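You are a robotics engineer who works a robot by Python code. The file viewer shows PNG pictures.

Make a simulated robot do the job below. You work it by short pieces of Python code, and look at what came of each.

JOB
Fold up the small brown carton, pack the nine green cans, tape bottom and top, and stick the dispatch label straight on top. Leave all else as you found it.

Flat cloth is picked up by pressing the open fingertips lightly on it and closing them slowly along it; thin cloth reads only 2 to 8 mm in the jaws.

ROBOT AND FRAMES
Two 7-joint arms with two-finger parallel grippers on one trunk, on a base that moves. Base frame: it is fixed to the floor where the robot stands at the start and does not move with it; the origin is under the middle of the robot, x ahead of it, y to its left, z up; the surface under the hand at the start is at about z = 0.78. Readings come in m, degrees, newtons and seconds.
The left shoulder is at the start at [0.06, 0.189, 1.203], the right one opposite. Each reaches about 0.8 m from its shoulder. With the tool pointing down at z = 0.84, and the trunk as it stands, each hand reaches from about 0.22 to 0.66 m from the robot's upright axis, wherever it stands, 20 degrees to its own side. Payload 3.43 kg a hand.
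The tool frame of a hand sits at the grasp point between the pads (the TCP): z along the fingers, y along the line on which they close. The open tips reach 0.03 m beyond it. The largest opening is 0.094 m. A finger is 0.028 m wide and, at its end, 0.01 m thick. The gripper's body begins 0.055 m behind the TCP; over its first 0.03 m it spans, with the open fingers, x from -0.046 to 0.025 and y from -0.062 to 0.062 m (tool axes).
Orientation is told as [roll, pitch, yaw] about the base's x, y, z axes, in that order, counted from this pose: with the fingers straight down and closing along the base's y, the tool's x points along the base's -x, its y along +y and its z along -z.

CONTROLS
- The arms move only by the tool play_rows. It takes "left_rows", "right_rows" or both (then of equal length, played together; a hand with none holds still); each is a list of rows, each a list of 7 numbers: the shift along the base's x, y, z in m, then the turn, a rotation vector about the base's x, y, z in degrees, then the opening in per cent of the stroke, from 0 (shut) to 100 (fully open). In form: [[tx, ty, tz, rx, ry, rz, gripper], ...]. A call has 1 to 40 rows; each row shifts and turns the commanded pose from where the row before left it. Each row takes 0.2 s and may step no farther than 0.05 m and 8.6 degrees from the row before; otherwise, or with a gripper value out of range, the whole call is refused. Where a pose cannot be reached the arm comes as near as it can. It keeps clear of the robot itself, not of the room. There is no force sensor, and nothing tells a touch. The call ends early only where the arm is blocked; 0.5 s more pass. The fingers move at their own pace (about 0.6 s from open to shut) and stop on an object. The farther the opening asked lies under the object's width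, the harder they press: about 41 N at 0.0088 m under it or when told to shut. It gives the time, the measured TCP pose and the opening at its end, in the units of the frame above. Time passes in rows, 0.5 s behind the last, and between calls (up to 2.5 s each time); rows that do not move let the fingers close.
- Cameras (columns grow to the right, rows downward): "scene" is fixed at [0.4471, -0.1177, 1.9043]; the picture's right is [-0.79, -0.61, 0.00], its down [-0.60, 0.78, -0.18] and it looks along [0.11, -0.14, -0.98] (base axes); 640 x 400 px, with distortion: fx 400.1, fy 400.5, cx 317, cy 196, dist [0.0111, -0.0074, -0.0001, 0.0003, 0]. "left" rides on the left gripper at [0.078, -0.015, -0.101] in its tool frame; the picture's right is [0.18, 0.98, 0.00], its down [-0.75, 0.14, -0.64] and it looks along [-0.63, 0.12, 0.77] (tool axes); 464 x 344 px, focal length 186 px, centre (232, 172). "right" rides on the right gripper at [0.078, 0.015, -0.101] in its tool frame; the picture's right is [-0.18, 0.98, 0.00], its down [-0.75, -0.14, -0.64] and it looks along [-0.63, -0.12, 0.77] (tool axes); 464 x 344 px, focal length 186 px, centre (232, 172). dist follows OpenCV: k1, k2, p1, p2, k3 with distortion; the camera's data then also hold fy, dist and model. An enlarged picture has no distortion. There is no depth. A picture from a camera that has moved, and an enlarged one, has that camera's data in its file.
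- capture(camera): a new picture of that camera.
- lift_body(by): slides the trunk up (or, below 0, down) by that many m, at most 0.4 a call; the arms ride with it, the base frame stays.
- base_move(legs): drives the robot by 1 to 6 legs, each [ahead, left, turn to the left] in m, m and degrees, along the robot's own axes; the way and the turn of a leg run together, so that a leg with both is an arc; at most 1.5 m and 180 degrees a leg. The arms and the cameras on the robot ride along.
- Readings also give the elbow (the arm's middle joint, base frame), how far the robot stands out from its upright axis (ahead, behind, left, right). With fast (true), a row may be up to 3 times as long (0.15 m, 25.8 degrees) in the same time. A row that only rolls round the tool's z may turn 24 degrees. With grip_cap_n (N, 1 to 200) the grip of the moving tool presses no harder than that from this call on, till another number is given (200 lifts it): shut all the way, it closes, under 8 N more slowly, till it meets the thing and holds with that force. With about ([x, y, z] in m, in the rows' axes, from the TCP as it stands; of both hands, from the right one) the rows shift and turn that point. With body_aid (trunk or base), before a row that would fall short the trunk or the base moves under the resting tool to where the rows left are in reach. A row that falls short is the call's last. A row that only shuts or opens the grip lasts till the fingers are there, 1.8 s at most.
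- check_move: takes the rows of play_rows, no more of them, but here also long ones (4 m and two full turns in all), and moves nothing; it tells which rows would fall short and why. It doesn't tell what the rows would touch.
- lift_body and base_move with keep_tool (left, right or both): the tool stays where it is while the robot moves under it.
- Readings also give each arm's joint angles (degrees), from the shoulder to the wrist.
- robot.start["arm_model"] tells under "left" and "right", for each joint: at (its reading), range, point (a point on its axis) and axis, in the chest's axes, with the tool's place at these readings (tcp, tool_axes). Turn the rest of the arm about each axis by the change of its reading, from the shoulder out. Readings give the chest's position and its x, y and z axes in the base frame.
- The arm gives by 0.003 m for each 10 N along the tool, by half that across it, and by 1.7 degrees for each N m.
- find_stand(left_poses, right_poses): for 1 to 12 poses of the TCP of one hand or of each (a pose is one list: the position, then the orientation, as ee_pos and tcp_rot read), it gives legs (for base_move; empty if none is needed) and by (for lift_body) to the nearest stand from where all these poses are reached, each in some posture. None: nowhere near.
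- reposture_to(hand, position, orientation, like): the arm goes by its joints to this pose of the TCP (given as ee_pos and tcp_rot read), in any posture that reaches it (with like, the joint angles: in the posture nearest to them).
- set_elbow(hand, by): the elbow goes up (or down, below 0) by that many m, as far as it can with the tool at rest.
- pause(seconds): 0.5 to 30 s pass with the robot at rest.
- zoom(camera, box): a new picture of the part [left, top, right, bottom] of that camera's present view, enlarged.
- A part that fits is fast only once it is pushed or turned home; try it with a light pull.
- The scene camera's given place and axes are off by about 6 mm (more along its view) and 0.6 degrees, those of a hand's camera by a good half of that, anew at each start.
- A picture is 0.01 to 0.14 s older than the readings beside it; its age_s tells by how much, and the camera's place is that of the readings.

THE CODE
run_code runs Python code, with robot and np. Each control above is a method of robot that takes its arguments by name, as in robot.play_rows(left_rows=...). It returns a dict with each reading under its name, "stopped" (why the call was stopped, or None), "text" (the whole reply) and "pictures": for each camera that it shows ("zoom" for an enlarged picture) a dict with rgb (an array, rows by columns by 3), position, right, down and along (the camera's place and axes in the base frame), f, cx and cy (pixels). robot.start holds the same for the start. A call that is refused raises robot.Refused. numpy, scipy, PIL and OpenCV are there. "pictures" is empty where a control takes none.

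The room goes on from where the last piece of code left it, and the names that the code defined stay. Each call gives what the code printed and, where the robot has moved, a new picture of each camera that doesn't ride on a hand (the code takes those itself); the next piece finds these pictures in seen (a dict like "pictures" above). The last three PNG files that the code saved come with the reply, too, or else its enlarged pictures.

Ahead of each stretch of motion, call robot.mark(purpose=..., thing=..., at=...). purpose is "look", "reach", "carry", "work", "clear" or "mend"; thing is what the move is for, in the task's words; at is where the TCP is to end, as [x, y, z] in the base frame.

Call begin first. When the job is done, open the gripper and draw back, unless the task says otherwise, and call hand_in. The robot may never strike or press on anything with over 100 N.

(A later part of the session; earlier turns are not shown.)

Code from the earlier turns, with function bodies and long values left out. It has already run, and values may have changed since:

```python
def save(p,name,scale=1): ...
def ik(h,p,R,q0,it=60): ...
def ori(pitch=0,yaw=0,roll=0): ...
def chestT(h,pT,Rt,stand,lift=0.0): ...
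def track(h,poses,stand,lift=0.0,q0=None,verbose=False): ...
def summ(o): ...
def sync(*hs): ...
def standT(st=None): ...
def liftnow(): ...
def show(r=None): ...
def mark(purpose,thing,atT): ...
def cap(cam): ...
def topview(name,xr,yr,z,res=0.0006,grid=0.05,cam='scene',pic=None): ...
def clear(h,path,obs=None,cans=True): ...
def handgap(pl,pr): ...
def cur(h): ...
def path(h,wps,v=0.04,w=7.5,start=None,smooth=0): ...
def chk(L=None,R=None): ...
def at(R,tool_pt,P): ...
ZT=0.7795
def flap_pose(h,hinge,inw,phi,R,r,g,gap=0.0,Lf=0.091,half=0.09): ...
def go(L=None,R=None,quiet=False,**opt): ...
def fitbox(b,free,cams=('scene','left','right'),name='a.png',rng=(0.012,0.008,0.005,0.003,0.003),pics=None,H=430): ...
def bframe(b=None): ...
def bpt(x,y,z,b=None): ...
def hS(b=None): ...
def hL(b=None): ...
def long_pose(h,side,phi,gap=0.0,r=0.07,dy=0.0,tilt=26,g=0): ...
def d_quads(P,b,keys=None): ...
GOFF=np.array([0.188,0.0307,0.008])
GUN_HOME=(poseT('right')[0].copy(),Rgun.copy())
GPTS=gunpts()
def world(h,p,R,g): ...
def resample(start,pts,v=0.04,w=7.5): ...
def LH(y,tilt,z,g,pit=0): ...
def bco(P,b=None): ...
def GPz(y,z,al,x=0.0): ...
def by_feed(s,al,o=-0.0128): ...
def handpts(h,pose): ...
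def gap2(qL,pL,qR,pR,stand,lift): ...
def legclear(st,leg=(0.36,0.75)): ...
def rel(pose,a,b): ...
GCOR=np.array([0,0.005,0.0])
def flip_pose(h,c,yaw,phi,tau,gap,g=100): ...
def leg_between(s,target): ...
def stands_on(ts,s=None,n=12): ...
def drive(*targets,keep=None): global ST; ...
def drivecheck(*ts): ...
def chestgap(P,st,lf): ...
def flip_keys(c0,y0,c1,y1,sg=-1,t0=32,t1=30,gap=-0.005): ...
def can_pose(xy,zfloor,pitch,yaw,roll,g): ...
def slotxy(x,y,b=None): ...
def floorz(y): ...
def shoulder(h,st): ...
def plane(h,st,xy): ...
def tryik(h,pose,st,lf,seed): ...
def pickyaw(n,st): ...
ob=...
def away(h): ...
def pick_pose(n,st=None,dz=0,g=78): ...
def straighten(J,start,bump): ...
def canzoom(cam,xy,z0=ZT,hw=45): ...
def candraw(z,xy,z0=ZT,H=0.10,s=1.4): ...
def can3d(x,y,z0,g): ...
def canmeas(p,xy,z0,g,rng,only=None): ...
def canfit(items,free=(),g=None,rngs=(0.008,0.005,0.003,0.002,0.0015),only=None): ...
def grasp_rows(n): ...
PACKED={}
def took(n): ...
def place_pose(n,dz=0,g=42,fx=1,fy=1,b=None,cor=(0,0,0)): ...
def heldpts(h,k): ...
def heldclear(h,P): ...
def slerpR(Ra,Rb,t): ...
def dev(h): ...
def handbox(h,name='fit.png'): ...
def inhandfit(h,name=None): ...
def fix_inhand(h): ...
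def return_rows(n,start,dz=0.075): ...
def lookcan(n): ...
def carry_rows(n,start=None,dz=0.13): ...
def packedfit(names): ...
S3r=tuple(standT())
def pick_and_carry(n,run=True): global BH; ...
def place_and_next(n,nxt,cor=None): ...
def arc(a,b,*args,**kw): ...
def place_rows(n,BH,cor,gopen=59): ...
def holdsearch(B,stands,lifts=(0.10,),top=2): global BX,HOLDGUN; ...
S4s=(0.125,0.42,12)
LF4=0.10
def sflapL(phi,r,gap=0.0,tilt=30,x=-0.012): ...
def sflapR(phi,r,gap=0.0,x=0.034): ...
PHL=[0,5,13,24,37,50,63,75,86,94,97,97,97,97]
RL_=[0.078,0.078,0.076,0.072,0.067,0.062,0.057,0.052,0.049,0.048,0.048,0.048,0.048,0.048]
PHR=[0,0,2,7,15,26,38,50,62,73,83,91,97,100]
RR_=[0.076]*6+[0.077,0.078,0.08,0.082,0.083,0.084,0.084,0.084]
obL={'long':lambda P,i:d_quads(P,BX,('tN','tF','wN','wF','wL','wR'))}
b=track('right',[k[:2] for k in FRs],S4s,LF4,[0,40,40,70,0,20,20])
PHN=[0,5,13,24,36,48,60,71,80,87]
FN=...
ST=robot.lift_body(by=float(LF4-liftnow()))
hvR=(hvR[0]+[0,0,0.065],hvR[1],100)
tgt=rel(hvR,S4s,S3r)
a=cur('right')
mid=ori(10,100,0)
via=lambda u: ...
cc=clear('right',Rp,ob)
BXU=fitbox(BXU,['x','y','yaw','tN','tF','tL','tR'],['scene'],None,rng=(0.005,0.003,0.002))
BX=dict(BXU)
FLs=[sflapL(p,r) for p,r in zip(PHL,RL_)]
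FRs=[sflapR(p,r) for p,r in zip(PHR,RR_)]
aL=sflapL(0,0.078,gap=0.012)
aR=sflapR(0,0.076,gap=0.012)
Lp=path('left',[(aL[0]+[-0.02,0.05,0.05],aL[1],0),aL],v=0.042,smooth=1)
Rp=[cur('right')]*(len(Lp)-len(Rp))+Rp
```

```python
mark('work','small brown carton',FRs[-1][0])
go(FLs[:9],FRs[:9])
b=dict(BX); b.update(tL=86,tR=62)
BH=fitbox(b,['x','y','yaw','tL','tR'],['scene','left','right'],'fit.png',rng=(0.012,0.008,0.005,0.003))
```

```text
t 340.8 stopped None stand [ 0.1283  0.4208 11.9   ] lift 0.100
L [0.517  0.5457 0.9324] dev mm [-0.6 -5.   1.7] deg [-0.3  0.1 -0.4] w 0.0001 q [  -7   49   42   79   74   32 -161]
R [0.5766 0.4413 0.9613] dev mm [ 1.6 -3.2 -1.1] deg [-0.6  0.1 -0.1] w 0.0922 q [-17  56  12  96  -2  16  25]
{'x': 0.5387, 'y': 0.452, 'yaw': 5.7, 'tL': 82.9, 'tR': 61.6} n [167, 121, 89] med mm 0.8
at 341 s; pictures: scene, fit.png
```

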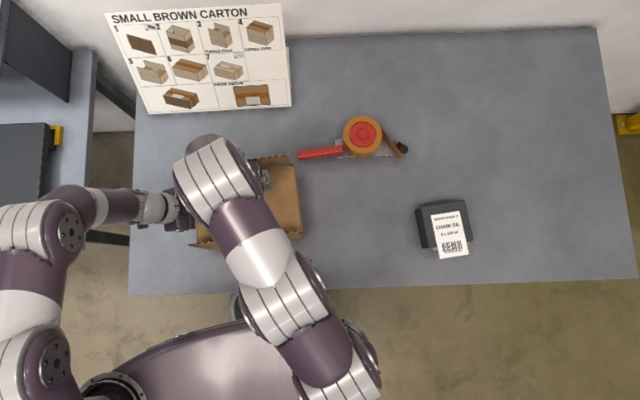

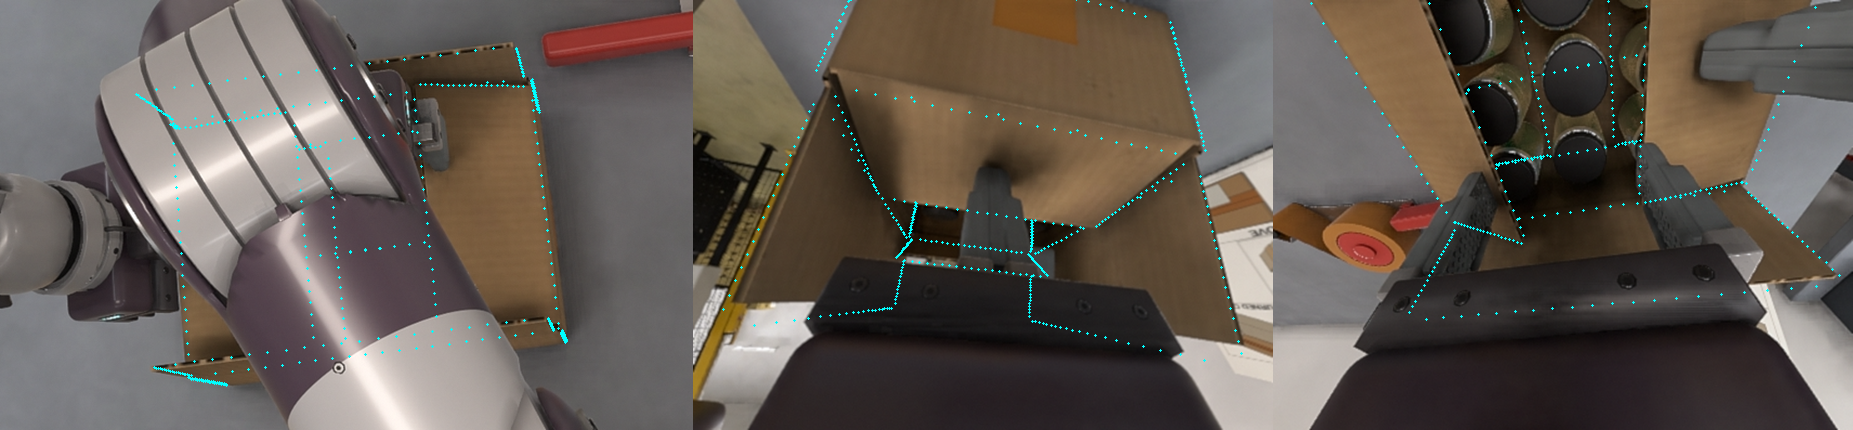

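```python
go(FLs[9:],FRs[9:])
b=dict(BX); b.update(tL=99,tR=99)
BH=fitbox(b,['x','y','yaw','tL','tR'],['left','right'],'fit.png',rng=(0.008,0.005,0.003),H=520)
```

```text
t 342.7 stopped None stand [ 0.1283  0.4208 11.9   ] lift 0.101
L [0.5185 0.5493 0.9245] dev mm [ 0.9 -0.6  0.8] deg [-0.   0.1 -0.3] w 0.0001 q [  -7   51   42   78   74   31 -161]
R [0.5758 0.4559 0.9139] dev mm [ 2.4 -2.6  1.6] deg [-0.2 -0.  -0.1] w 0.092 q [-19  64  13  89  -1  14  26]
{'x': 0.5406, 'y': 0.451, 'yaw': 6.5, 'tL': 99.4, 'tR': 99.1} n [137, 70] med mm 0.9
at 343 s; pictures: scene, fit.png
```

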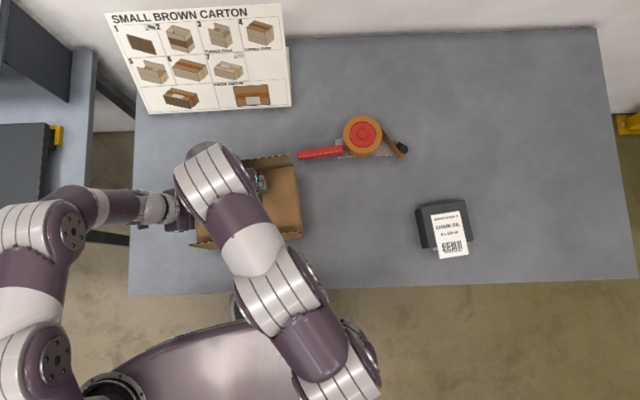

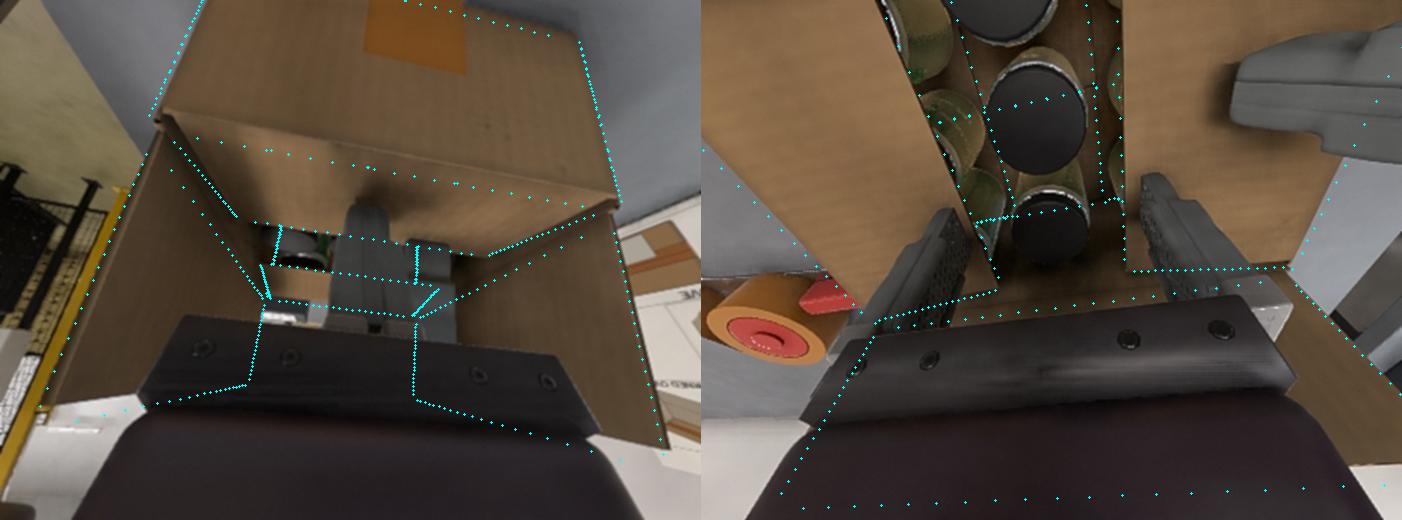

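```python
import inspect
print(BX, hS, hL)
show()
```

```text
{'x': np.float64(0.539642389993697), 'y': np.float64(0.45519722458938644), 'yaw': np.float64(6.008354504844071), 'skew': 0, 'z0': 0.003, 'tN': np.float64(0.6922612218120966), 'tF': np.float64(1.1154477204132212), 'tL': np.float64(1.2377035357220687), 'tR': np.float64(0.041226438962414826), 'bN': 90, 'bF': 90, 'bL': 90, 'bR': 90, 'ax': np.float64(0.09236701551809279), 'ay': np.float64(0.13167470108927629), 'rx': 0, 'ry': 0} <function hS at 0x7fde47264720> <function hL at 0x7fde47264180>
t 342.7 stopped None stand [ 0.1283  0.4208 11.9   ] lift 0.101
L [0.5185 0.5493 0.9245] dev mm [ 0.9 -0.6  0.8] deg [-0.   0.1 -0.3] w 0.0001 q [  -7   51   42   78   74   31 -161]
R [0.5758 0.4559 0.9139] dev mm [ 2.4 -2.6  1.6] deg [-0.2 -0.  -0.1] w 0.092 q [-19  64  13  89  -1  14  26]
at 343 s; pictures: none, as the robot has not moved
```

```python
topview('top1.png',(0.33,0.80),(0.15,0.75),0.90,res=0.0007)
save(cap('left'),'l1.png',2); save(cap('right'),'r1.png',2)
```

```text
at 343 s; pictures: top1.png, l1.png, r1.png
```

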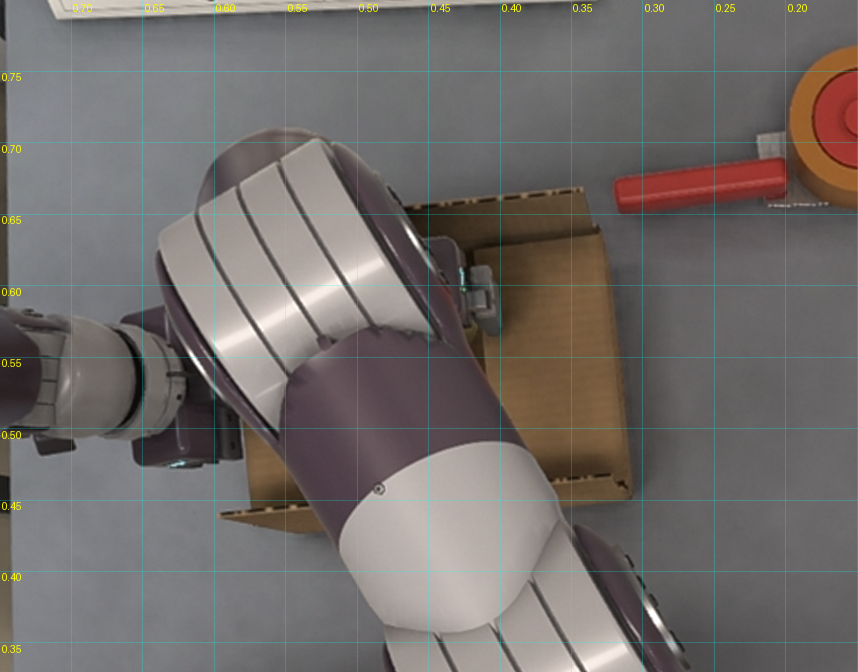

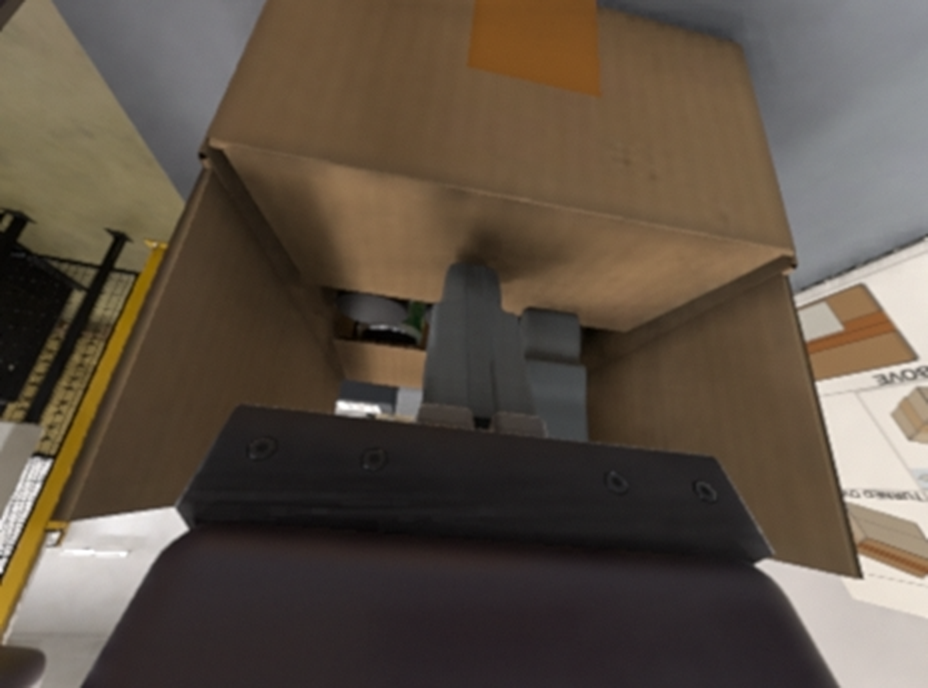

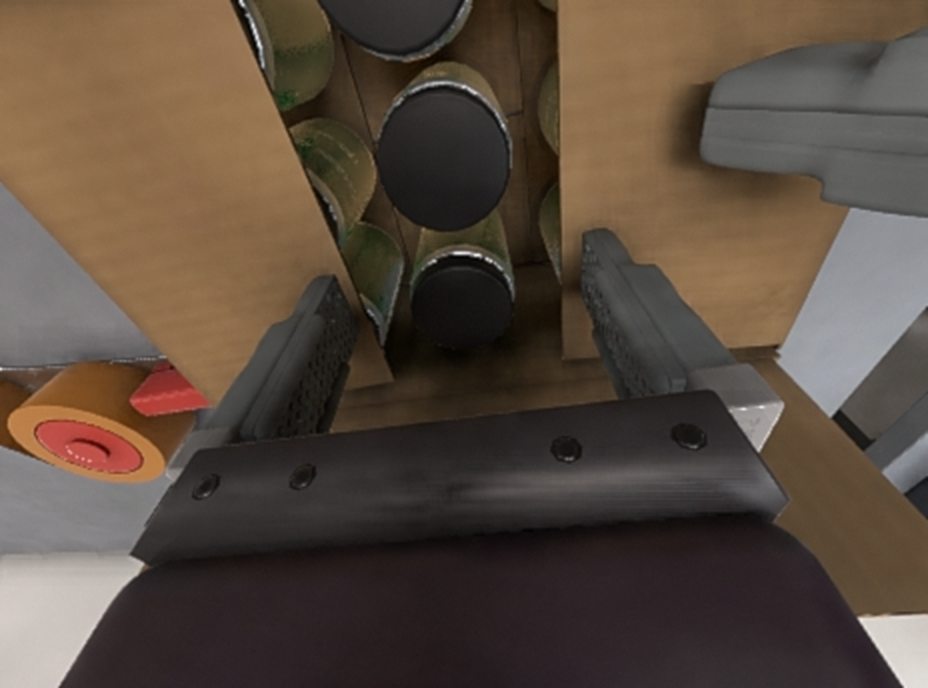

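```python
BX.update(tL=99,tR=99)
yaw=BX['yaw']
PHN=[0,5,13,24,36,48,60,71,80,87]; RN=[.079,.079,.078,.076,.073,.07,.068,.066,.065,.065]
FN=[long_pose('left','N',f,dy=0.088,r=r,tilt=30) for f,r in zip(PHN,RN)]
FN0=long_pose('left','N',0,gap=0.012,dy=0.088,r=0.079,tilt=30)
a=cur('left')
print(bco(a[0]),bco(FN0[0]),[np.round(bco(k[0]),3) for k in FN])
BOW=np.zeros(3)
P=arc(a,FN0,1.035,0.04,0.02)
for k in P: print(np.round(bco(k[0]),3), 'quads %.3f'%d_quads(handpts('left',k),BX), 'gap',handgap([k],[cur('right')]))
for k,f in zip(FN,PHN): print(f,handgap([k],[cur('right')]))
chk(P+FN)
o=track('left',[(k[0],k[1]) for k in P+FN],standT(),liftnow(),ST['left_joint angles']); print(summ(o)); print([np.round(x[0]) for x in o[::3]])
```

```text
[-0.012   0.0965  0.024 ] [-0.116  0.103  0.102] [array([-0.104,  0.103,  0.102]), array([-0.098,  0.103,  0.103]), array([-0.087,  0.103,  0.102]), array([-0.074,  0.103,  0.099]), array([-0.06 ,  0.103,  0.091]), array([-0.049,  0.103,  0.081]), array([-0.039,  0.103,  0.069]), array([-0.033,  0.103,  0.057]), array([-0.029,  0.103,  0.046]), array([-0.027,  0.103,  0.037])]
[-0.015  0.097  0.065] quads 0.026 gap (0.0253, 0)
[-0.03   0.098  0.104] quads 0.045 gap (0.0318, 0)
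[-0.059  0.099  0.132] quads 0.024 gap (0.0357, 0)
[-0.1    0.102  0.134] quads 0.013 gap (0.04, 0)
[-0.116  0.103  0.102] quads 0.010 gap (0.0512, 0)
0 (0.0458, 0)
5 (0.0436, 0)
13 (0.0428, 0)
24 (0.0445, 0)
36 (0.0482, 0)
48 (0.0516, 0)
60 (0.0453, 0)
71 (0.0415, 0)
80 (0.0402, 0)
87 (0.0381, 0)
check(15/1): every row is in reach
err 0.000 margin 11
[array([  -7.,   29.,   71.,   58.,   58.,   36., -141.]), array([  -6.,    1.,   77.,   86.,   64.,   34., -150.]), array([  -6.,    7.,   81.,   79.,   67.,   33., -154.]), array([  -6.,   15.,   77.,   70.,   62.,   34., -148.]), array([  -6.,   27.,   76.,   58.,   60.,   35., -145.])]
at 343 s; pictures: scene
```

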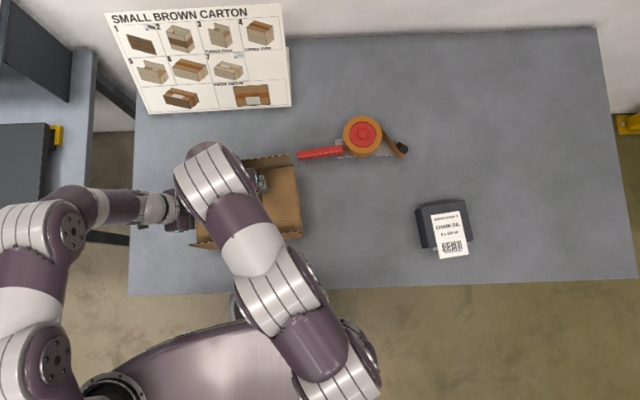

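```python
FN0=long_pose('left','N',0,gap=0.018,dy=0.088,r=0.079,tilt=30)
P=arc(a,FN0,1.042,0.05,0.03)
Pf=resample(a,P,0.005,1)
print('min quads',min(d_quads(handpts('left',k),BX) for k in Pf[6:]))
mark('reach','near long flap of the carton',FN0[0])
go(P)
mark('work','near long flap of the carton',FN[-1][0])
go(FN[:5])
save(cap('left'),'l1.png',2); save(cap('right'),'r1.png',2)
topview('top1.png',(0.33,0.80),(0.15,0.75),0.90,res=0.0007)
```

```text
min quads 0.014721438203063543
t 344.5 stopped None stand [ 0.1283  0.4208 11.9   ] lift 0.095
L [0.4062 0.5424 1.0016] dev mm [-1.3 -2.4 -0.1] deg [-0.1  0.1 -0.2] w 0.0001 q [  -6    9   72   93   80   31 -169]
R [0.5756 0.4562 0.9136] dev mm [ 2.1 -2.3  1.3] deg [-0.1 -0.1 -0.1] w 0.0918 q [-19  65  10  91   0  14  25]
t 346.0 stopped None stand [ 0.1283  0.4207 11.9   ] lift 0.096
L [0.4671 0.5498 0.9933] dev mm [-1.7 -1.6  2.6] deg [-0.4  0.4 -0.6] w 0.0001 q [  -5   23   61   84   70   32 -158]
R [0.5752 0.4573 0.9123] dev mm [ 1.7 -1.2 -0. ] deg [ 0.1 -0.2 -0. ] w 0.0916 q [-19  65  10  91   0  14  25]
at 346 s; pictures: scene, l1.png, r1.png, top1.png
```

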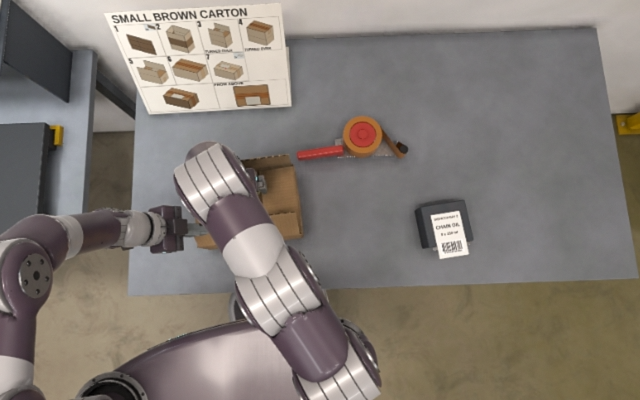

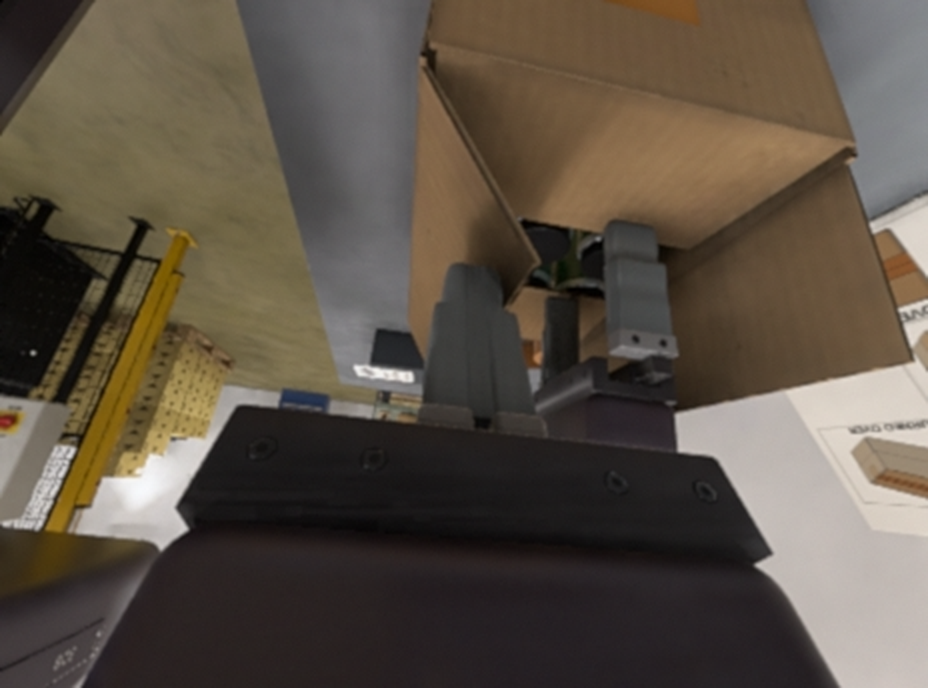

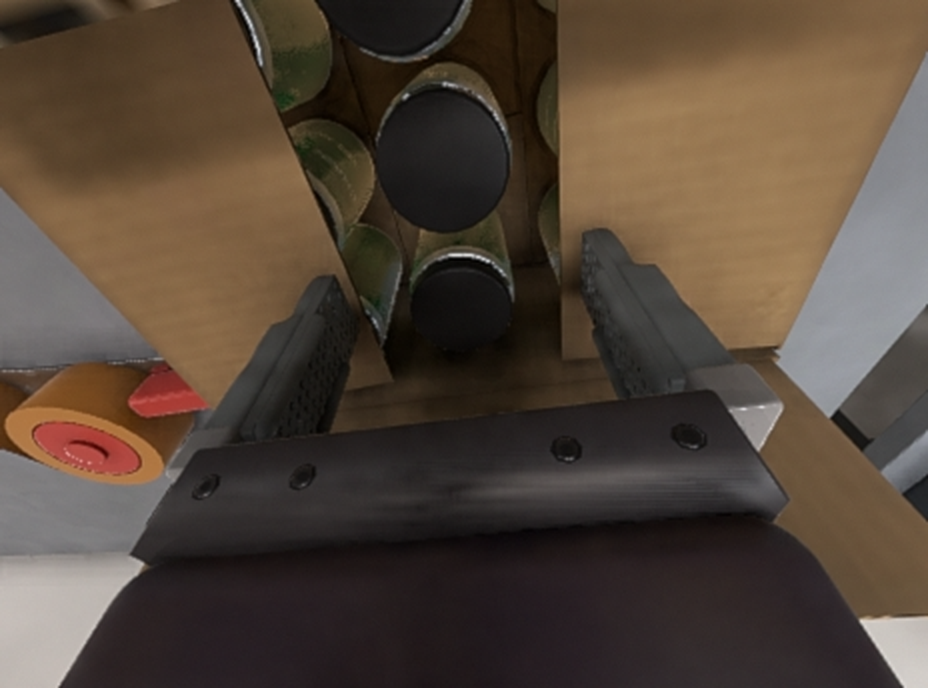

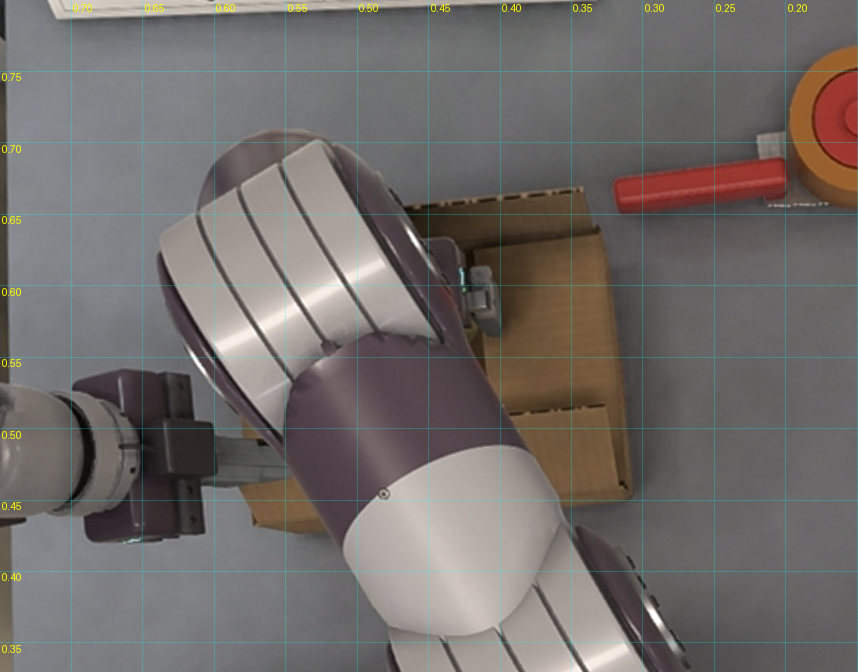

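```python
go(FN[5:])
BX['tN']=87
save(cap('left'),'l1.png',2); save(cap('right'),'r1.png',2)
def far_pose(phi,R,r,dy,gap=0.0,g=0):
    c,ex,ey,nx=bframe()
    return flap_pose('right',bpt(0.091,dy,hL()),-nx,phi,R,r,g,gap,half=0.2)
for nm,R,dy in [('v0',ori(0,yaw),-0.04),('v90',ori(0,yaw+90),-0.04),('t20_90',ori(20,yaw+90),-0.06),('t26_90',ori(26,yaw+90),-0.07),('t15_60',ori(15,yaw+60),-0.06)]:
    FF=[far_pose(f,R,r,dy) for f,r in zip(PHN,RN)]
    print(nm,[np.round(bco(FF[i][0]),3) for i in (0,4,9)],'gap',handgap([cur('left')]*10,FF))
    o=track('right',[(k[0],k[1]) for k in FF],standT(),liftnow(),ST['right_joint angles']); print('  ',summ(o),np.round(o[0][0]),np.round(o[-1][0]))
    print('  ',[round(float(d_quads(handpts('right',k),{**BX,'tF':f},['tF'])),4) for k,f in zip(FF,PHN)])
```

```text
t 347.4 stopped None stand [ 0.1283  0.4208 11.9   ] lift 0.097
L [0.5015 0.5543 0.9371] dev mm [-0.9 -0.6  0.5] deg [-0.2 -0.  -0.1] w 0.0001 q [  -6   38   58   71   69   33 -156]
R [0.5753 0.4574 0.9123] dev mm [ 1.8 -1.1 -0. ] deg [ 0.  -0.1 -0. ] w 0.0916 q [-19  65  10  91   0  14  25]
v0 [array([ 0.108, -0.04 ,  0.106]), array([ 0.06 , -0.04 ,  0.094]), array([ 0.026, -0.04 ,  0.034])] gap (0.0846, 9)
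   err 0.000 margin 24 [-11.  59.   3.  87.   0.  31.  16.] [-14.  59.  14.  96.   0.  11.  20.]
   [0.0001, 0.0001, 0.0001, 0.0001, 0.0001, 0.0001, 0.0001, 0.0, 0.0, 0.0]
v90 [array([ 0.104, -0.04 ,  0.106]), array([ 0.057, -0.04 ,  0.093]), array([ 0.026, -0.04 ,  0.034])] gap (0.097, 9)
   err 0.000 margin 25 [-11.  59.   3.  88.   0.  30. -73.] [-14.  59.  14.  96.   0.  11. -70.]
   [0.0001, 0.0001, 0.0001, 0.0001, 0.0001, 0.0001, 0.0001, 0.0, 0.0, 0.0]
t20_90 [array([ 0.104, -0.07 ,  0.104]), array([ 0.059, -0.07 ,  0.092]), array([ 0.027, -0.07 ,  0.037])] gap (0.1272, 9)
   err 0.000 margin 20 [   2.   44.   35.   70.   37.   35. -117.] [   1.   33.   68.   59.   48.   27. -130.]
   [0.0001, 0.0001, 0.0001, 0.0001, 0.0001, 0.0001, 0.0001, 0.0, 0.0, 0.0]
t26_90 [array([ 0.104, -0.083,  0.103]), array([ 0.06 , -0.083,  0.092]), array([ 0.027, -0.083,  0.037])] gap (0.1374, 9)
   err 0.000 margin 13 [   6.   39.   51.   56.   41.   42. -123.] [   6.   33.   72.   54.   53.   33. -138.]
   [0.0001, 0.0001, 0.0001, 0.0001, 0.0001, 0.0001, 0.0001, 0.0, 0.0, 0.0]
t15_60 [array([ 0.107, -0.067,  0.105]), array([ 0.058, -0.067,  0.095]), array([ 0.023, -0.067,  0.037])] gap (0.1263, 9)
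   err 0.000 margin 25 [ -2.  45.  26.  84.  37.  20. -87.] [  -4.   28.   70.   66.   61.   13. -109.]
   [0.0001, 0.0001, 0.0001, 0.0001, 0.0001, 0.0001, 0.0001, 0.0, 0.0, 0.0]
at 347 s; pictures: scene, l1.png, r1.png
```

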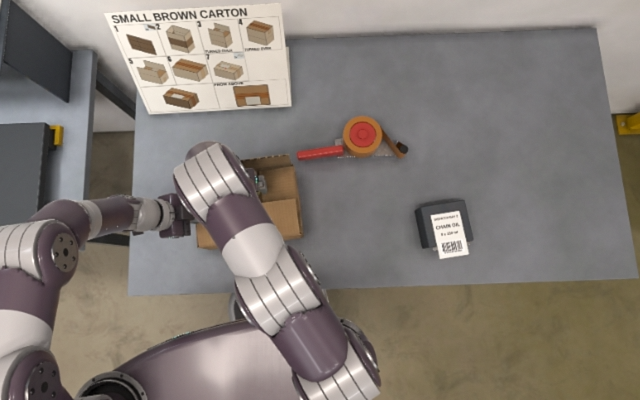

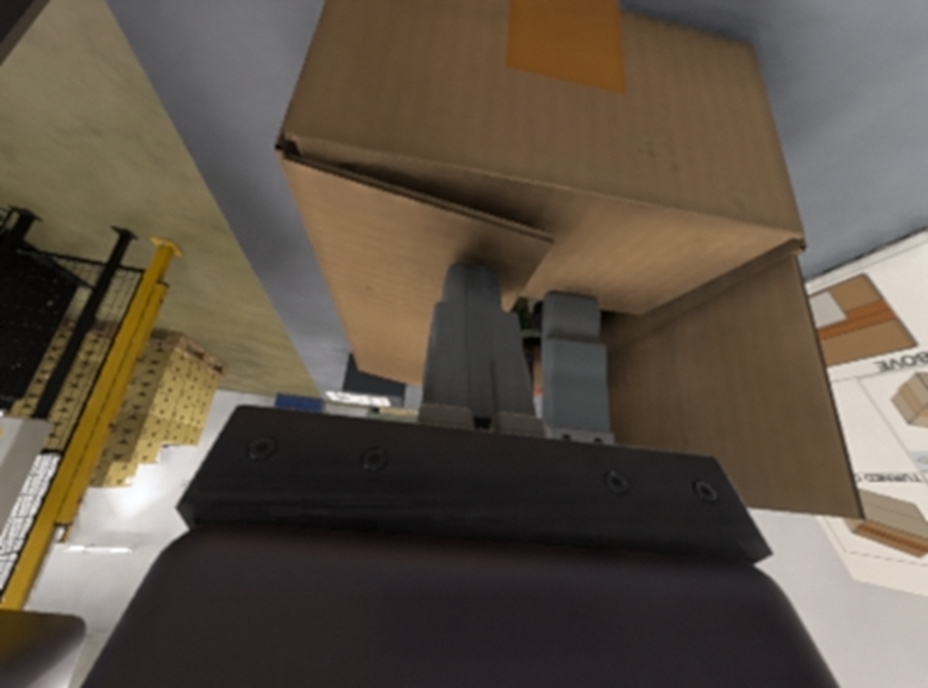

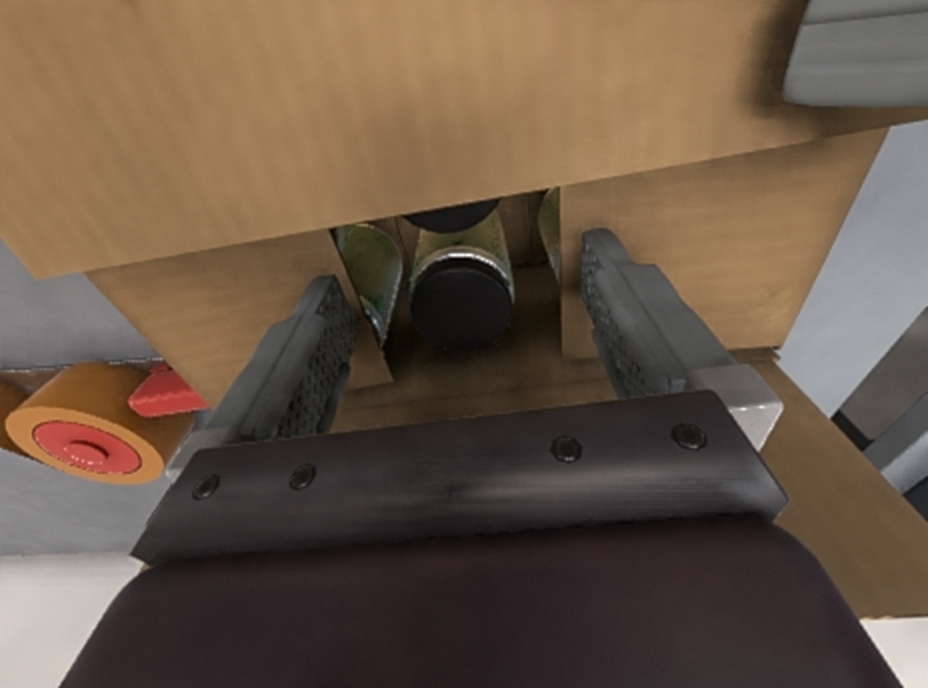

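```python
R0=ori(0,yaw)
PHF=[0,5,13,24,36,48,60,71,81,89]
FF=[far_pose(f,R0,r,-0.03) for f,r in zip(PHF,RN)]
FF0=far_pose(0,R0,0.079,-0.03,gap=0.016)
a=cur('right')
P=arc(a,FF0,1.042,0.08,0.03,gfun=lambda t: float(np.clip(100*(1-(t-0.12)/0.6),0,100)))
Pf=resample(a,P,0.005,1)
print([ (np.round(bco(k[0]),3),round(k[2])) for k in P])
print('far flap',min(d_quads(handpts('right',k),BX,['tF']) for k in Pf),'near',min(d_quads(handpts('right',k),BX,['tN']) for k in Pf),handgap([cur('left')]*len(P+FF),P+FF))
chk(R=P+FF)
print(S5 if 'S5' in globals() else None)
```

```text
[(array([ 0.034, -0.   ,  0.051]), 92), (array([ 0.037, -0.001,  0.09 ]), 64), (array([ 0.049, -0.005,  0.126]), 37), (array([ 0.081, -0.016,  0.142]), 9), (array([ 0.118, -0.028,  0.141]), 0), (array([ 0.124, -0.03 ,  0.106]), 0)]
far flap 0.011844287192446987 near 0.020001391956995948 (0.0433, 0)
check(16/1): every row is in reach
None
at 347 s; pictures: scene
```

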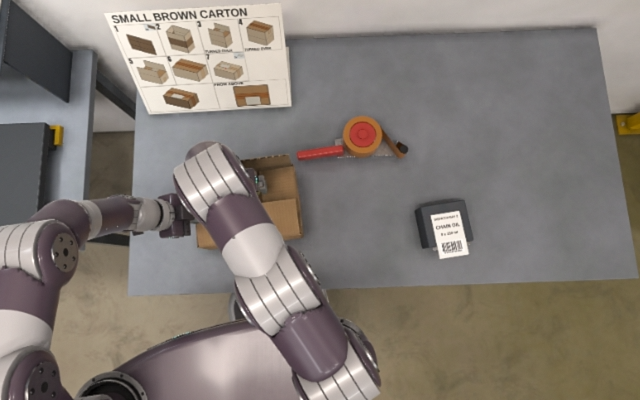

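```python
P[0]=(P[0][0],P[0][1],100)
mark('reach','far long flap of the carton',FF0[0])
go(R=P)
save(cap('left'),'l0.png',2)
mark('work','far long flap of the carton',FF[-1][0])
go(R=FF[:6])
save(cap('left'),'l1.png',2); save(cap('right'),'r1.png',2)
```

```text
t 349.1 stopped None stand [ 0.1283  0.4208 11.9   ] lift 0.096
L [0.5015 0.5543 0.9373] dev mm [-0.9 -0.6  0.7] deg [-0.2 -0.  -0.1] w 0.0001 q [  -6   35   64   66   66   33 -153]
R [0.6676 0.4378 1.0061] dev mm [ 1.5 -0.6  0.4] deg [-0.3 -0.1  0.1] w 0.0001 q [-11  62   2  82   0  34  17]
t 350.7 stopped None stand [ 0.1283  0.4208 11.9   ] lift 0.096
L [0.5015 0.5543 0.9371] dev mm [-0.9 -0.6  0.5] deg [-0.2 -0.  -0.1] w 0.0001 q [  -6   35   64   66   66   33 -153]
R [0.5925 0.4298 0.9852] dev mm [ 2.7 -0.5  2.5] deg [ 0.1 -0.2  0.1] w 0.0001 q [-14  53  10  98   0  19  20]
at 351 s; pictures: scene, l0.png, l1.png, r1.png
```

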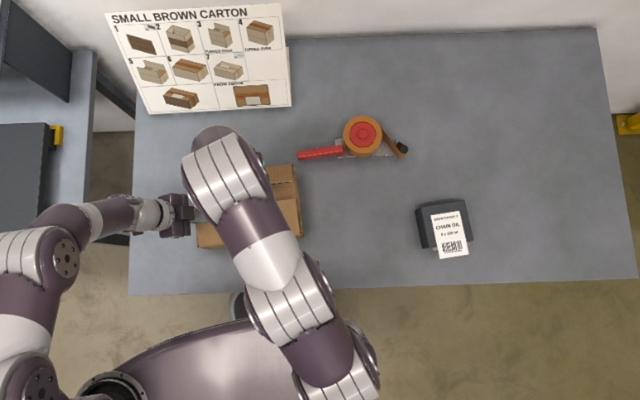

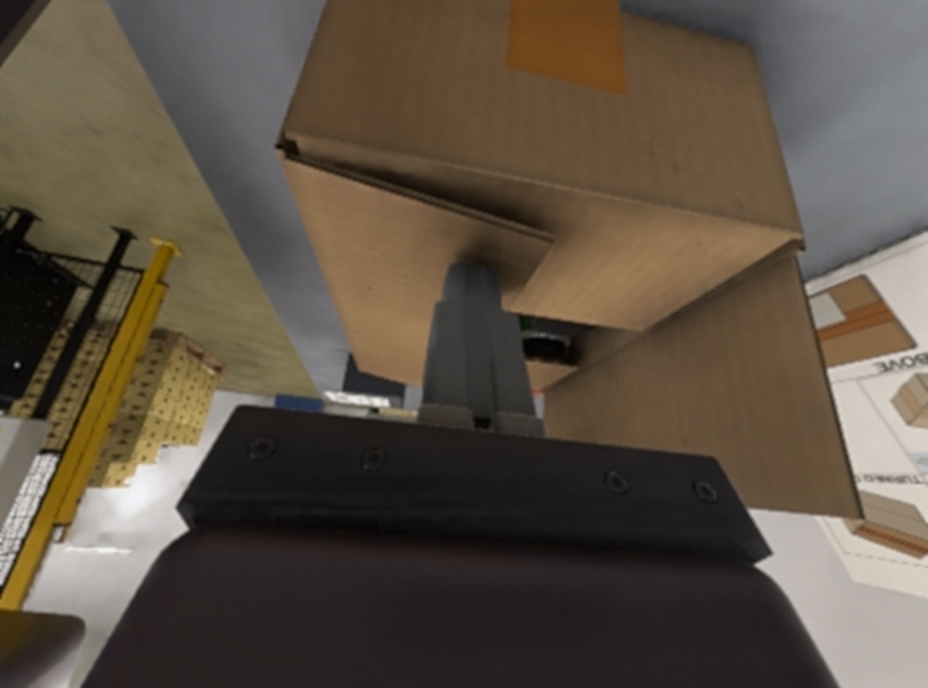

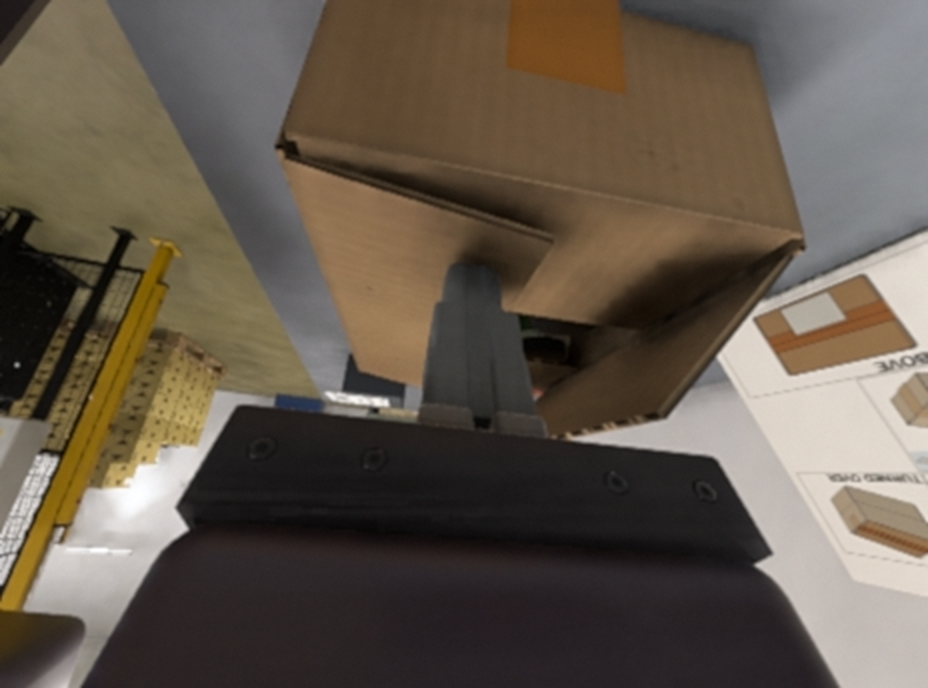

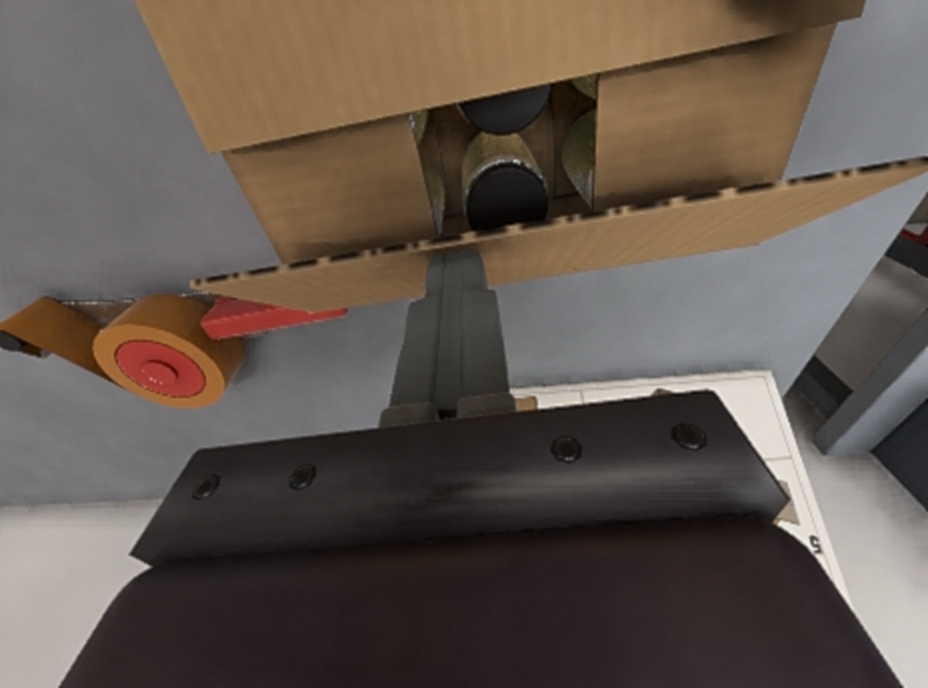

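```python
BXs=dict(BX); BX.update(tN=90,tF=90)
print(GOFF,GCOR,GUN_HOME, {k:(v.min(0).round(3),v.max(0).round(3)) for k,v in GPTS.items()})
HOLDGUN=True
for al in (-60,-55,-50,-45,-40):
    k=GPz(-0.1425,-0.056,al); W=world('right',*k)
    print(al,{n:round(float(P_[:,2].min()-ZT),3) for n,P_ in W.items()},{n:round(float(d_quads(P_,BX)),3) for n,P_ in W.items()})
for al in (50,55,58,62):
    k=GPz(0.1383,-0.058,al); W=world('right',*k)
    print(al,{n:round(float(P_[:,2].min()-ZT),3) for n,P_ in W.items()},{n:round(float(d_quads(P_,BX)),3) for n,P_ in W.items()})
HOLDGUN=False
```

```text
[0.188  0.0307 0.008 ] [0.    0.005 0.   ] (array([0.6987, 0.2161, 0.8167]), array([[ 0.1323, -0.9912,  0.    ],
       [-0.9912, -0.1323,  0.    ],
       [ 0.    ,  0.    , -1.    ]])) {'roller': (array([ 0.176,  0.019, -0.019]), array([0.2  , 0.043, 0.035])), 'roll': (array([ 0.027, -0.082, -0.019]), array([0.135, 0.026, 0.035])), 'blade': (array([ 0.176,  0.005, -0.018]), array([0.176, 0.005, 0.034])), 'rest': (array([-0.11 , -0.039, -0.005]), array([0.168, 0.037, 0.035]))}
-60 {'fin': 0.099, 'body': 0.069, 'cam': 0.073, 'roller': 0.052, 'roll': 0.013, 'blade': 0.047, 'rest': 0.079} {'fin': 0.169, 'body': 0.152, 'cam': 0.077, 'roller': 0.002, 'roll': 0.083, 'blade': 0.038, 'rest': 0.029}
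-55 {'fin': 0.114, 'body': 0.085, 'cam': 0.08, 'roller': 0.052, 'roll': 0.023, 'blade': 0.049, 'rest': 0.081} {'fin': 0.165, 'body': 0.147, 'cam': 0.073, 'roller': 0.002, 'roll': 0.082, 'blade': 0.039, 'rest': 0.027}
-50 {'fin': 0.13, 'body': 0.101, 'cam': 0.087, 'roller': 0.052, 'roll': 0.034, 'blade': 0.052, 'rest': 0.082} {'fin': 0.16, 'body': 0.142, 'cam': 0.069, 'roller': 0.002, 'roll': 0.08, 'blade': 0.04, 'rest': 0.026}
-45 {'fin': 0.144, 'body': 0.117, 'cam': 0.094, 'roller': 0.052, 'roll': 0.044, 'blade': 0.054, 'rest': 0.083} {'fin': 0.156, 'body': 0.138, 'cam': 0.064, 'roller': 0.002, 'roll': 0.078, 'blade': 0.041, 'rest': 0.024}
-40 {'fin': 0.158, 'body': 0.132, 'cam': 0.101, 'roller': 0.052, 'roll': 0.054, 'blade': 0.056, 'rest': 0.083} {'fin': 0.151, 'body': 0.133, 'cam': 0.06, 'roller': 0.002, 'roll': 0.074, 'blade': 0.042, 'rest': 0.023}
50 {'fin': 0.175, 'body': 0.146, 'cam': 0.106, 'roller': 0.05, 'roll': 0.122, 'blade': 0.09, 'rest': 0.07} {'fin': 0.14, 'body': 0.115, 'cam': 0.042, 'roller': -0.001, 'roll': 0.022, 'blade': 0.005, 'rest': 0.019}
55 {'fin': 0.163, 'body': 0.133, 'cam': 0.101, 'roller': 0.05, 'roll': 0.118, 'blade': 0.09, 'rest': 0.069} {'fin': 0.144, 'body': 0.119, 'cam': 0.047, 'roller': -0.001, 'roll': 0.026, 'blade': 0.002, 'rest': 0.02}
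58 {'fin': 0.155, 'body': 0.125, 'cam': 0.097, 'roller': 0.05, 'roll': 0.115, 'blade': 0.091, 'rest': 0.068} {'fin': 0.146, 'body': 0.121, 'cam': 0.049, 'roller': -0.001, 'roll': 0.028, 'blade': 0.001, 'rest': 0.02}
62 {'fin': 0.145, 'body': 0.115, 'cam': 0.092, 'roller': 0.05, 'roll': 0.111, 'blade': 0.091, 'rest': 0.066} {'fin': 0.149, 'body': 0.125, 'cam': 0.053, 'roller': -0.001, 'roll': 0.031, 'blade': -0.001, 'rest': 0.021}
at 351 s; pictures: none, as the robot has not moved
```

```python
HOLDGUN=True
KEY=[(-0.1425,-0.056,-50),(-0.1425,-0.012,-42),(-0.125,0.007,-28),(-0.05,0.007,-12),(0.02,0.007,0),(0.07,0.007,22),(0.128,0.008,46),(0.141,-0.012,57),(0.141,-0.058,57)]
gk=[GPz(*k) for k in KEY]
hl=LH(0.106,35,0.0,55)
res=[]
for st in [(x,y,t) for x in (0.0,0.04,0.08,0.12) for y in (0.55,0.62,0.70,0.78) for t in (5,-10,-25,-40)]:
    lc=min(legclear(st),legclear(st,(0.49,0.98)))
    if lc<0.02: continue
    for lf in (0.0,0.10):
        tr=track('right',[k[:2] for k in gk],st,lf,[30,40,50,70,-50,-80,60])
        if max(t[1] for t in tr)>0.002: continue
        q,e,m=ik('left',*chestT('left',hl[0],hl[1],st,lf),ST['left_joint angles'])
        print(st,lf,'leg %.2f'%lc,summ(tr),'j1 %d..%d'%(min(t[0][0] for t in tr),max(t[0][0] for t in tr)),'L',np.round(q),round(e,3),round(m))
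HOLDGUN=False
```

```text
(0.0, 0.55, 5) 0.0 leg 0.10 err 0.000 margin 30 j1 -51..45 L [ -12.   49.   36.   56.   53.   44. -118.] 0.0 11
(0.0, 0.55, 5) 0.1 leg 0.10 err 0.000 margin 23 j1 -51..45 L [ -12.   66.   36.   43.   57.   42. -123.] 0.0 13
(0.0, 0.55, -10) 0.0 leg 0.05 err 0.000 margin 32 j1 -62..24 L [   4.   37.   48.   64.   60.   41. -128.] 0.0 14
(0.0, 0.55, -10) 0.1 leg 0.05 err 0.000 margin 30 j1 -62..24 L [   4.   52.   56.   43.   62.   39. -132.] 0.0 16
(0.0, 0.55, -25) 0.0 leg 0.06 err 0.000 margin 36 j1 -72..5 L [  23.   25.   61.   67.   62.   40. -136.] 0.0 15
(0.0, 0.55, -25) 0.1 leg 0.06 err 0.000 margin 28 j1 -72..5 L [  23.   41.   71.   44.   65.   39. -139.] 0.0 16
(0.0, 0.55, -40) 0.0 leg 0.11 err 0.000 margin 33 j1 -82..-10 L [  45.   18.   67.   72.   62.   41. -143.] 0.0 14
(0.0, 0.62, 5) 0.0 leg 0.10 err 0.000 margin 30 j1 -45..52 L [ -20.   52.   33.   53.   54.   41. -111.] 0.0 14
(0.0, 0.62, 5) 0.1 leg 0.10 err 0.000 margin 22 j1 -45..52 L [ -20.   70.   31.   41.   58.   39. -116.] 0.0 16
(0.0, 0.62, -10) 0.0 leg 0.06 err 0.000 margin 32 j1 -56..31 L [  -5.   39.   46.   62.   62.   37. -122.] 0.0 18
(0.0, 0.62, -10) 0.1 leg 0.06 err 0.000 margin 26 j1 -56..31 L [  -5.   55.   52.   42.   66.   36. -126.] 0.0 19
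(0.0, 0.7, 5) 0.0 leg 0.09 err 0.000 margin 26 j1 -35..59 L [-29.  60.  25.  49.  52.  39. -99.] 0.0 16
(0.0, 0.7, -10) 0.0 leg 0.07 err 0.000 margin 32 j1 -46..38 L [ -14.   46.   39.   58.   62.   34. -112.] 0.0 21
(0.04, 0.55, 5) 0.0 leg 0.06 err 0.000 margin 24 j1 -56..49 L [ -13.   39.   46.   62.   59.   40. -125.] 0.0 15
(0.04, 0.55, 5) 0.1 leg 0.06 err 0.000 margin 17 j1 -56..49 L [ -13.   55.   50.   45.   63.   39. -130.] 0.0 16
(0.04, 0.55, -25) 0.0 leg 0.04 err 0.000 margin 33 j1 -76..8 L [  23.   16.   69.   72.   66.   38. -141.] 0.0 17
(0.04, 0.55, -25) 0.1 leg 0.04 err 0.000 margin 32 j1 -76..8 L [  23.   34.   79.   49.   71.   37. -147.] 0.0 16
(0.04, 0.55, -40) 0.0 leg 0.09 err 0.000 margin 37 j1 -85..-8 L [  45.   10.   73.   78.   66.   39. -149.] 0.0 16
(0.04, 0.55, -40) 0.1 leg 0.09 err 0.000 margin 23 j1 -85..-8 L [  45.   28.   83.   55.   72.   37. -157.] 0.0 12
(0.04, 0.62, 5) 0.0 leg 0.06 err 0.000 margin 23 j1 -50..57 L [ -22.   42.   43.   60.   61.   37. -118.] 0.0 18
(0.04, 0.62, 5) 0.1 leg 0.06 err 0.000 margin 17 j1 -50..57 L [ -22.   60.   44.   45.   66.   35. -124.] 0.0 20
(0.04, 0.62, -10) 0.0 leg 0.02 err 0.000 margin 30 j1 -60..35 L [  -6.   28.   60.   62.   67.   35. -126.] 0.0 20
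(0.04, 0.62, -10) 0.1 leg 0.02 err 0.000 margin 23 j1 -60..35 L [  -6.   45.   68.   39.   70.   34. -130.] 0.0 21
(0.04, 0.62, -40) 0.0 leg 0.03 err 0.000 margin 32 j1 -78..-1 L [  32.    9.   75.   76.   75.   35. -145.] 0.0 20
(0.04, 0.7, 5) 0.0 leg 0.05 err 0.000 margin 21 j1 -40..63 L [ -31.   50.   35.   56.   60.   34. -107.] 0.0 21
(0.04, 0.7, 5) 0.1 leg 0.05 err 0.000 margin 13 j1 -41..63 L [ -31.   68.   34.   43.   65.   33. -114.] 0.0 22
(0.04, 0.7, -10) 0.0 leg 0.03 err 0.000 margin 28 j1 -51..42 L [ -16.   36.   51.   60.   68.   31. -117.] 0.0 24
(0.04, 0.78, 5) 0.0 leg 0.04 err 0.002 margin 15 j1 -25..67 L [-39.  62.  22.  50.  53.  34. -92.] 0.0 21
(0.08, 0.55, 5) 0.0 leg 0.02 err 0.000 margin 18 j1 -62..54 L [ -13.   28.   58.   64.   64.   38. -130.] 0.0 17
(0.08, 0.55, 5) 0.1 leg 0.02 err 0.000 margin 11 j1 -62..54 L [ -13.   44.   68.   41.   66.   37. -134.] 0.0 18
(0.08, 0.55, -25) 0.0 leg 0.03 err 0.000 margin 31 j1 -80..12 L [  23.    8.   75.   79.   72.   36. -149.] 0.0 19
(0.08, 0.55, -25) 0.1 leg 0.03 err 0.000 margin 25 j1 -80..12 L [  23.   27.   85.   55.   79.   35. -157.] 0.0 10
(0.08, 0.55, -40) 0.0 leg 0.06 err 0.000 margin 33 j1 -89..-5 L [  46.    3.   77.   86.   71.   37. -157.] 0.0 15
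(0.08, 0.55, -40) 0.1 leg 0.06 err 0.000 margin 32 j1 -89..-5 L [  46.   22.   88.   61.   79.   36. -166.] 0.0 6
(0.12, 0.55, -40) 0.0 leg 0.04 err 0.000 margin 31 j1 -93..-2 L [  47.   -3.   81.   93.   77.   36. -165.] 0.0 7
(0.12, 0.55, -40) 0.1 leg 0.04 err 0.000 margin 26 j1 -93..-2 L [  47.   16.   95.   65.   82.   35. -172.] 0.002 0
at 351 s; pictures: none, as the robot has not moved
```

```python
go(R=FF[6:])
save(cap('left'),'l1.png',2); save(cap('right'),'r1.png',2)
hl=LH(0.104,35,0.003,55)
PL=path('left',[(hl[0],hl[1],55,3)])
print([np.round(bco(k[0]),4) for k in [cur('left')]+PL],[round(float(handpts('left',k)[:,2].min()-hL()-0.003),4) for k in [cur('left')]+PL],handgap(PL,[cur('right')]*3))
chk(PL)
```

```text
t 351.9 stopped None stand [ 0.1283  0.4208 11.9   ] lift 0.096
L [0.5014 0.5543 0.9374] dev mm [-1.  -0.5  0.8] deg [-0.2 -0.  -0.1] w 0.0001 q [  -6   35   64   66   66   33 -153]
R [0.5679 0.4267 0.9322] dev mm [-0.8 -1.4  1.1] deg [0.1 0.2 0.1] w 0.0001 q [-16  59  13  96   1  12  20]
[array([-0.0266,  0.103 ,  0.0369]), array([-0.0178,  0.1061,  0.0359]), array([-0.0089,  0.1091,  0.0349]), array([-0.    ,  0.1122,  0.0339])] [0.0039, 0.003, 0.0021, 0.0013] (0.078, 0)
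check(3/1): every row is in reach
at 352 s; pictures: scene, l1.png, r1.png
```

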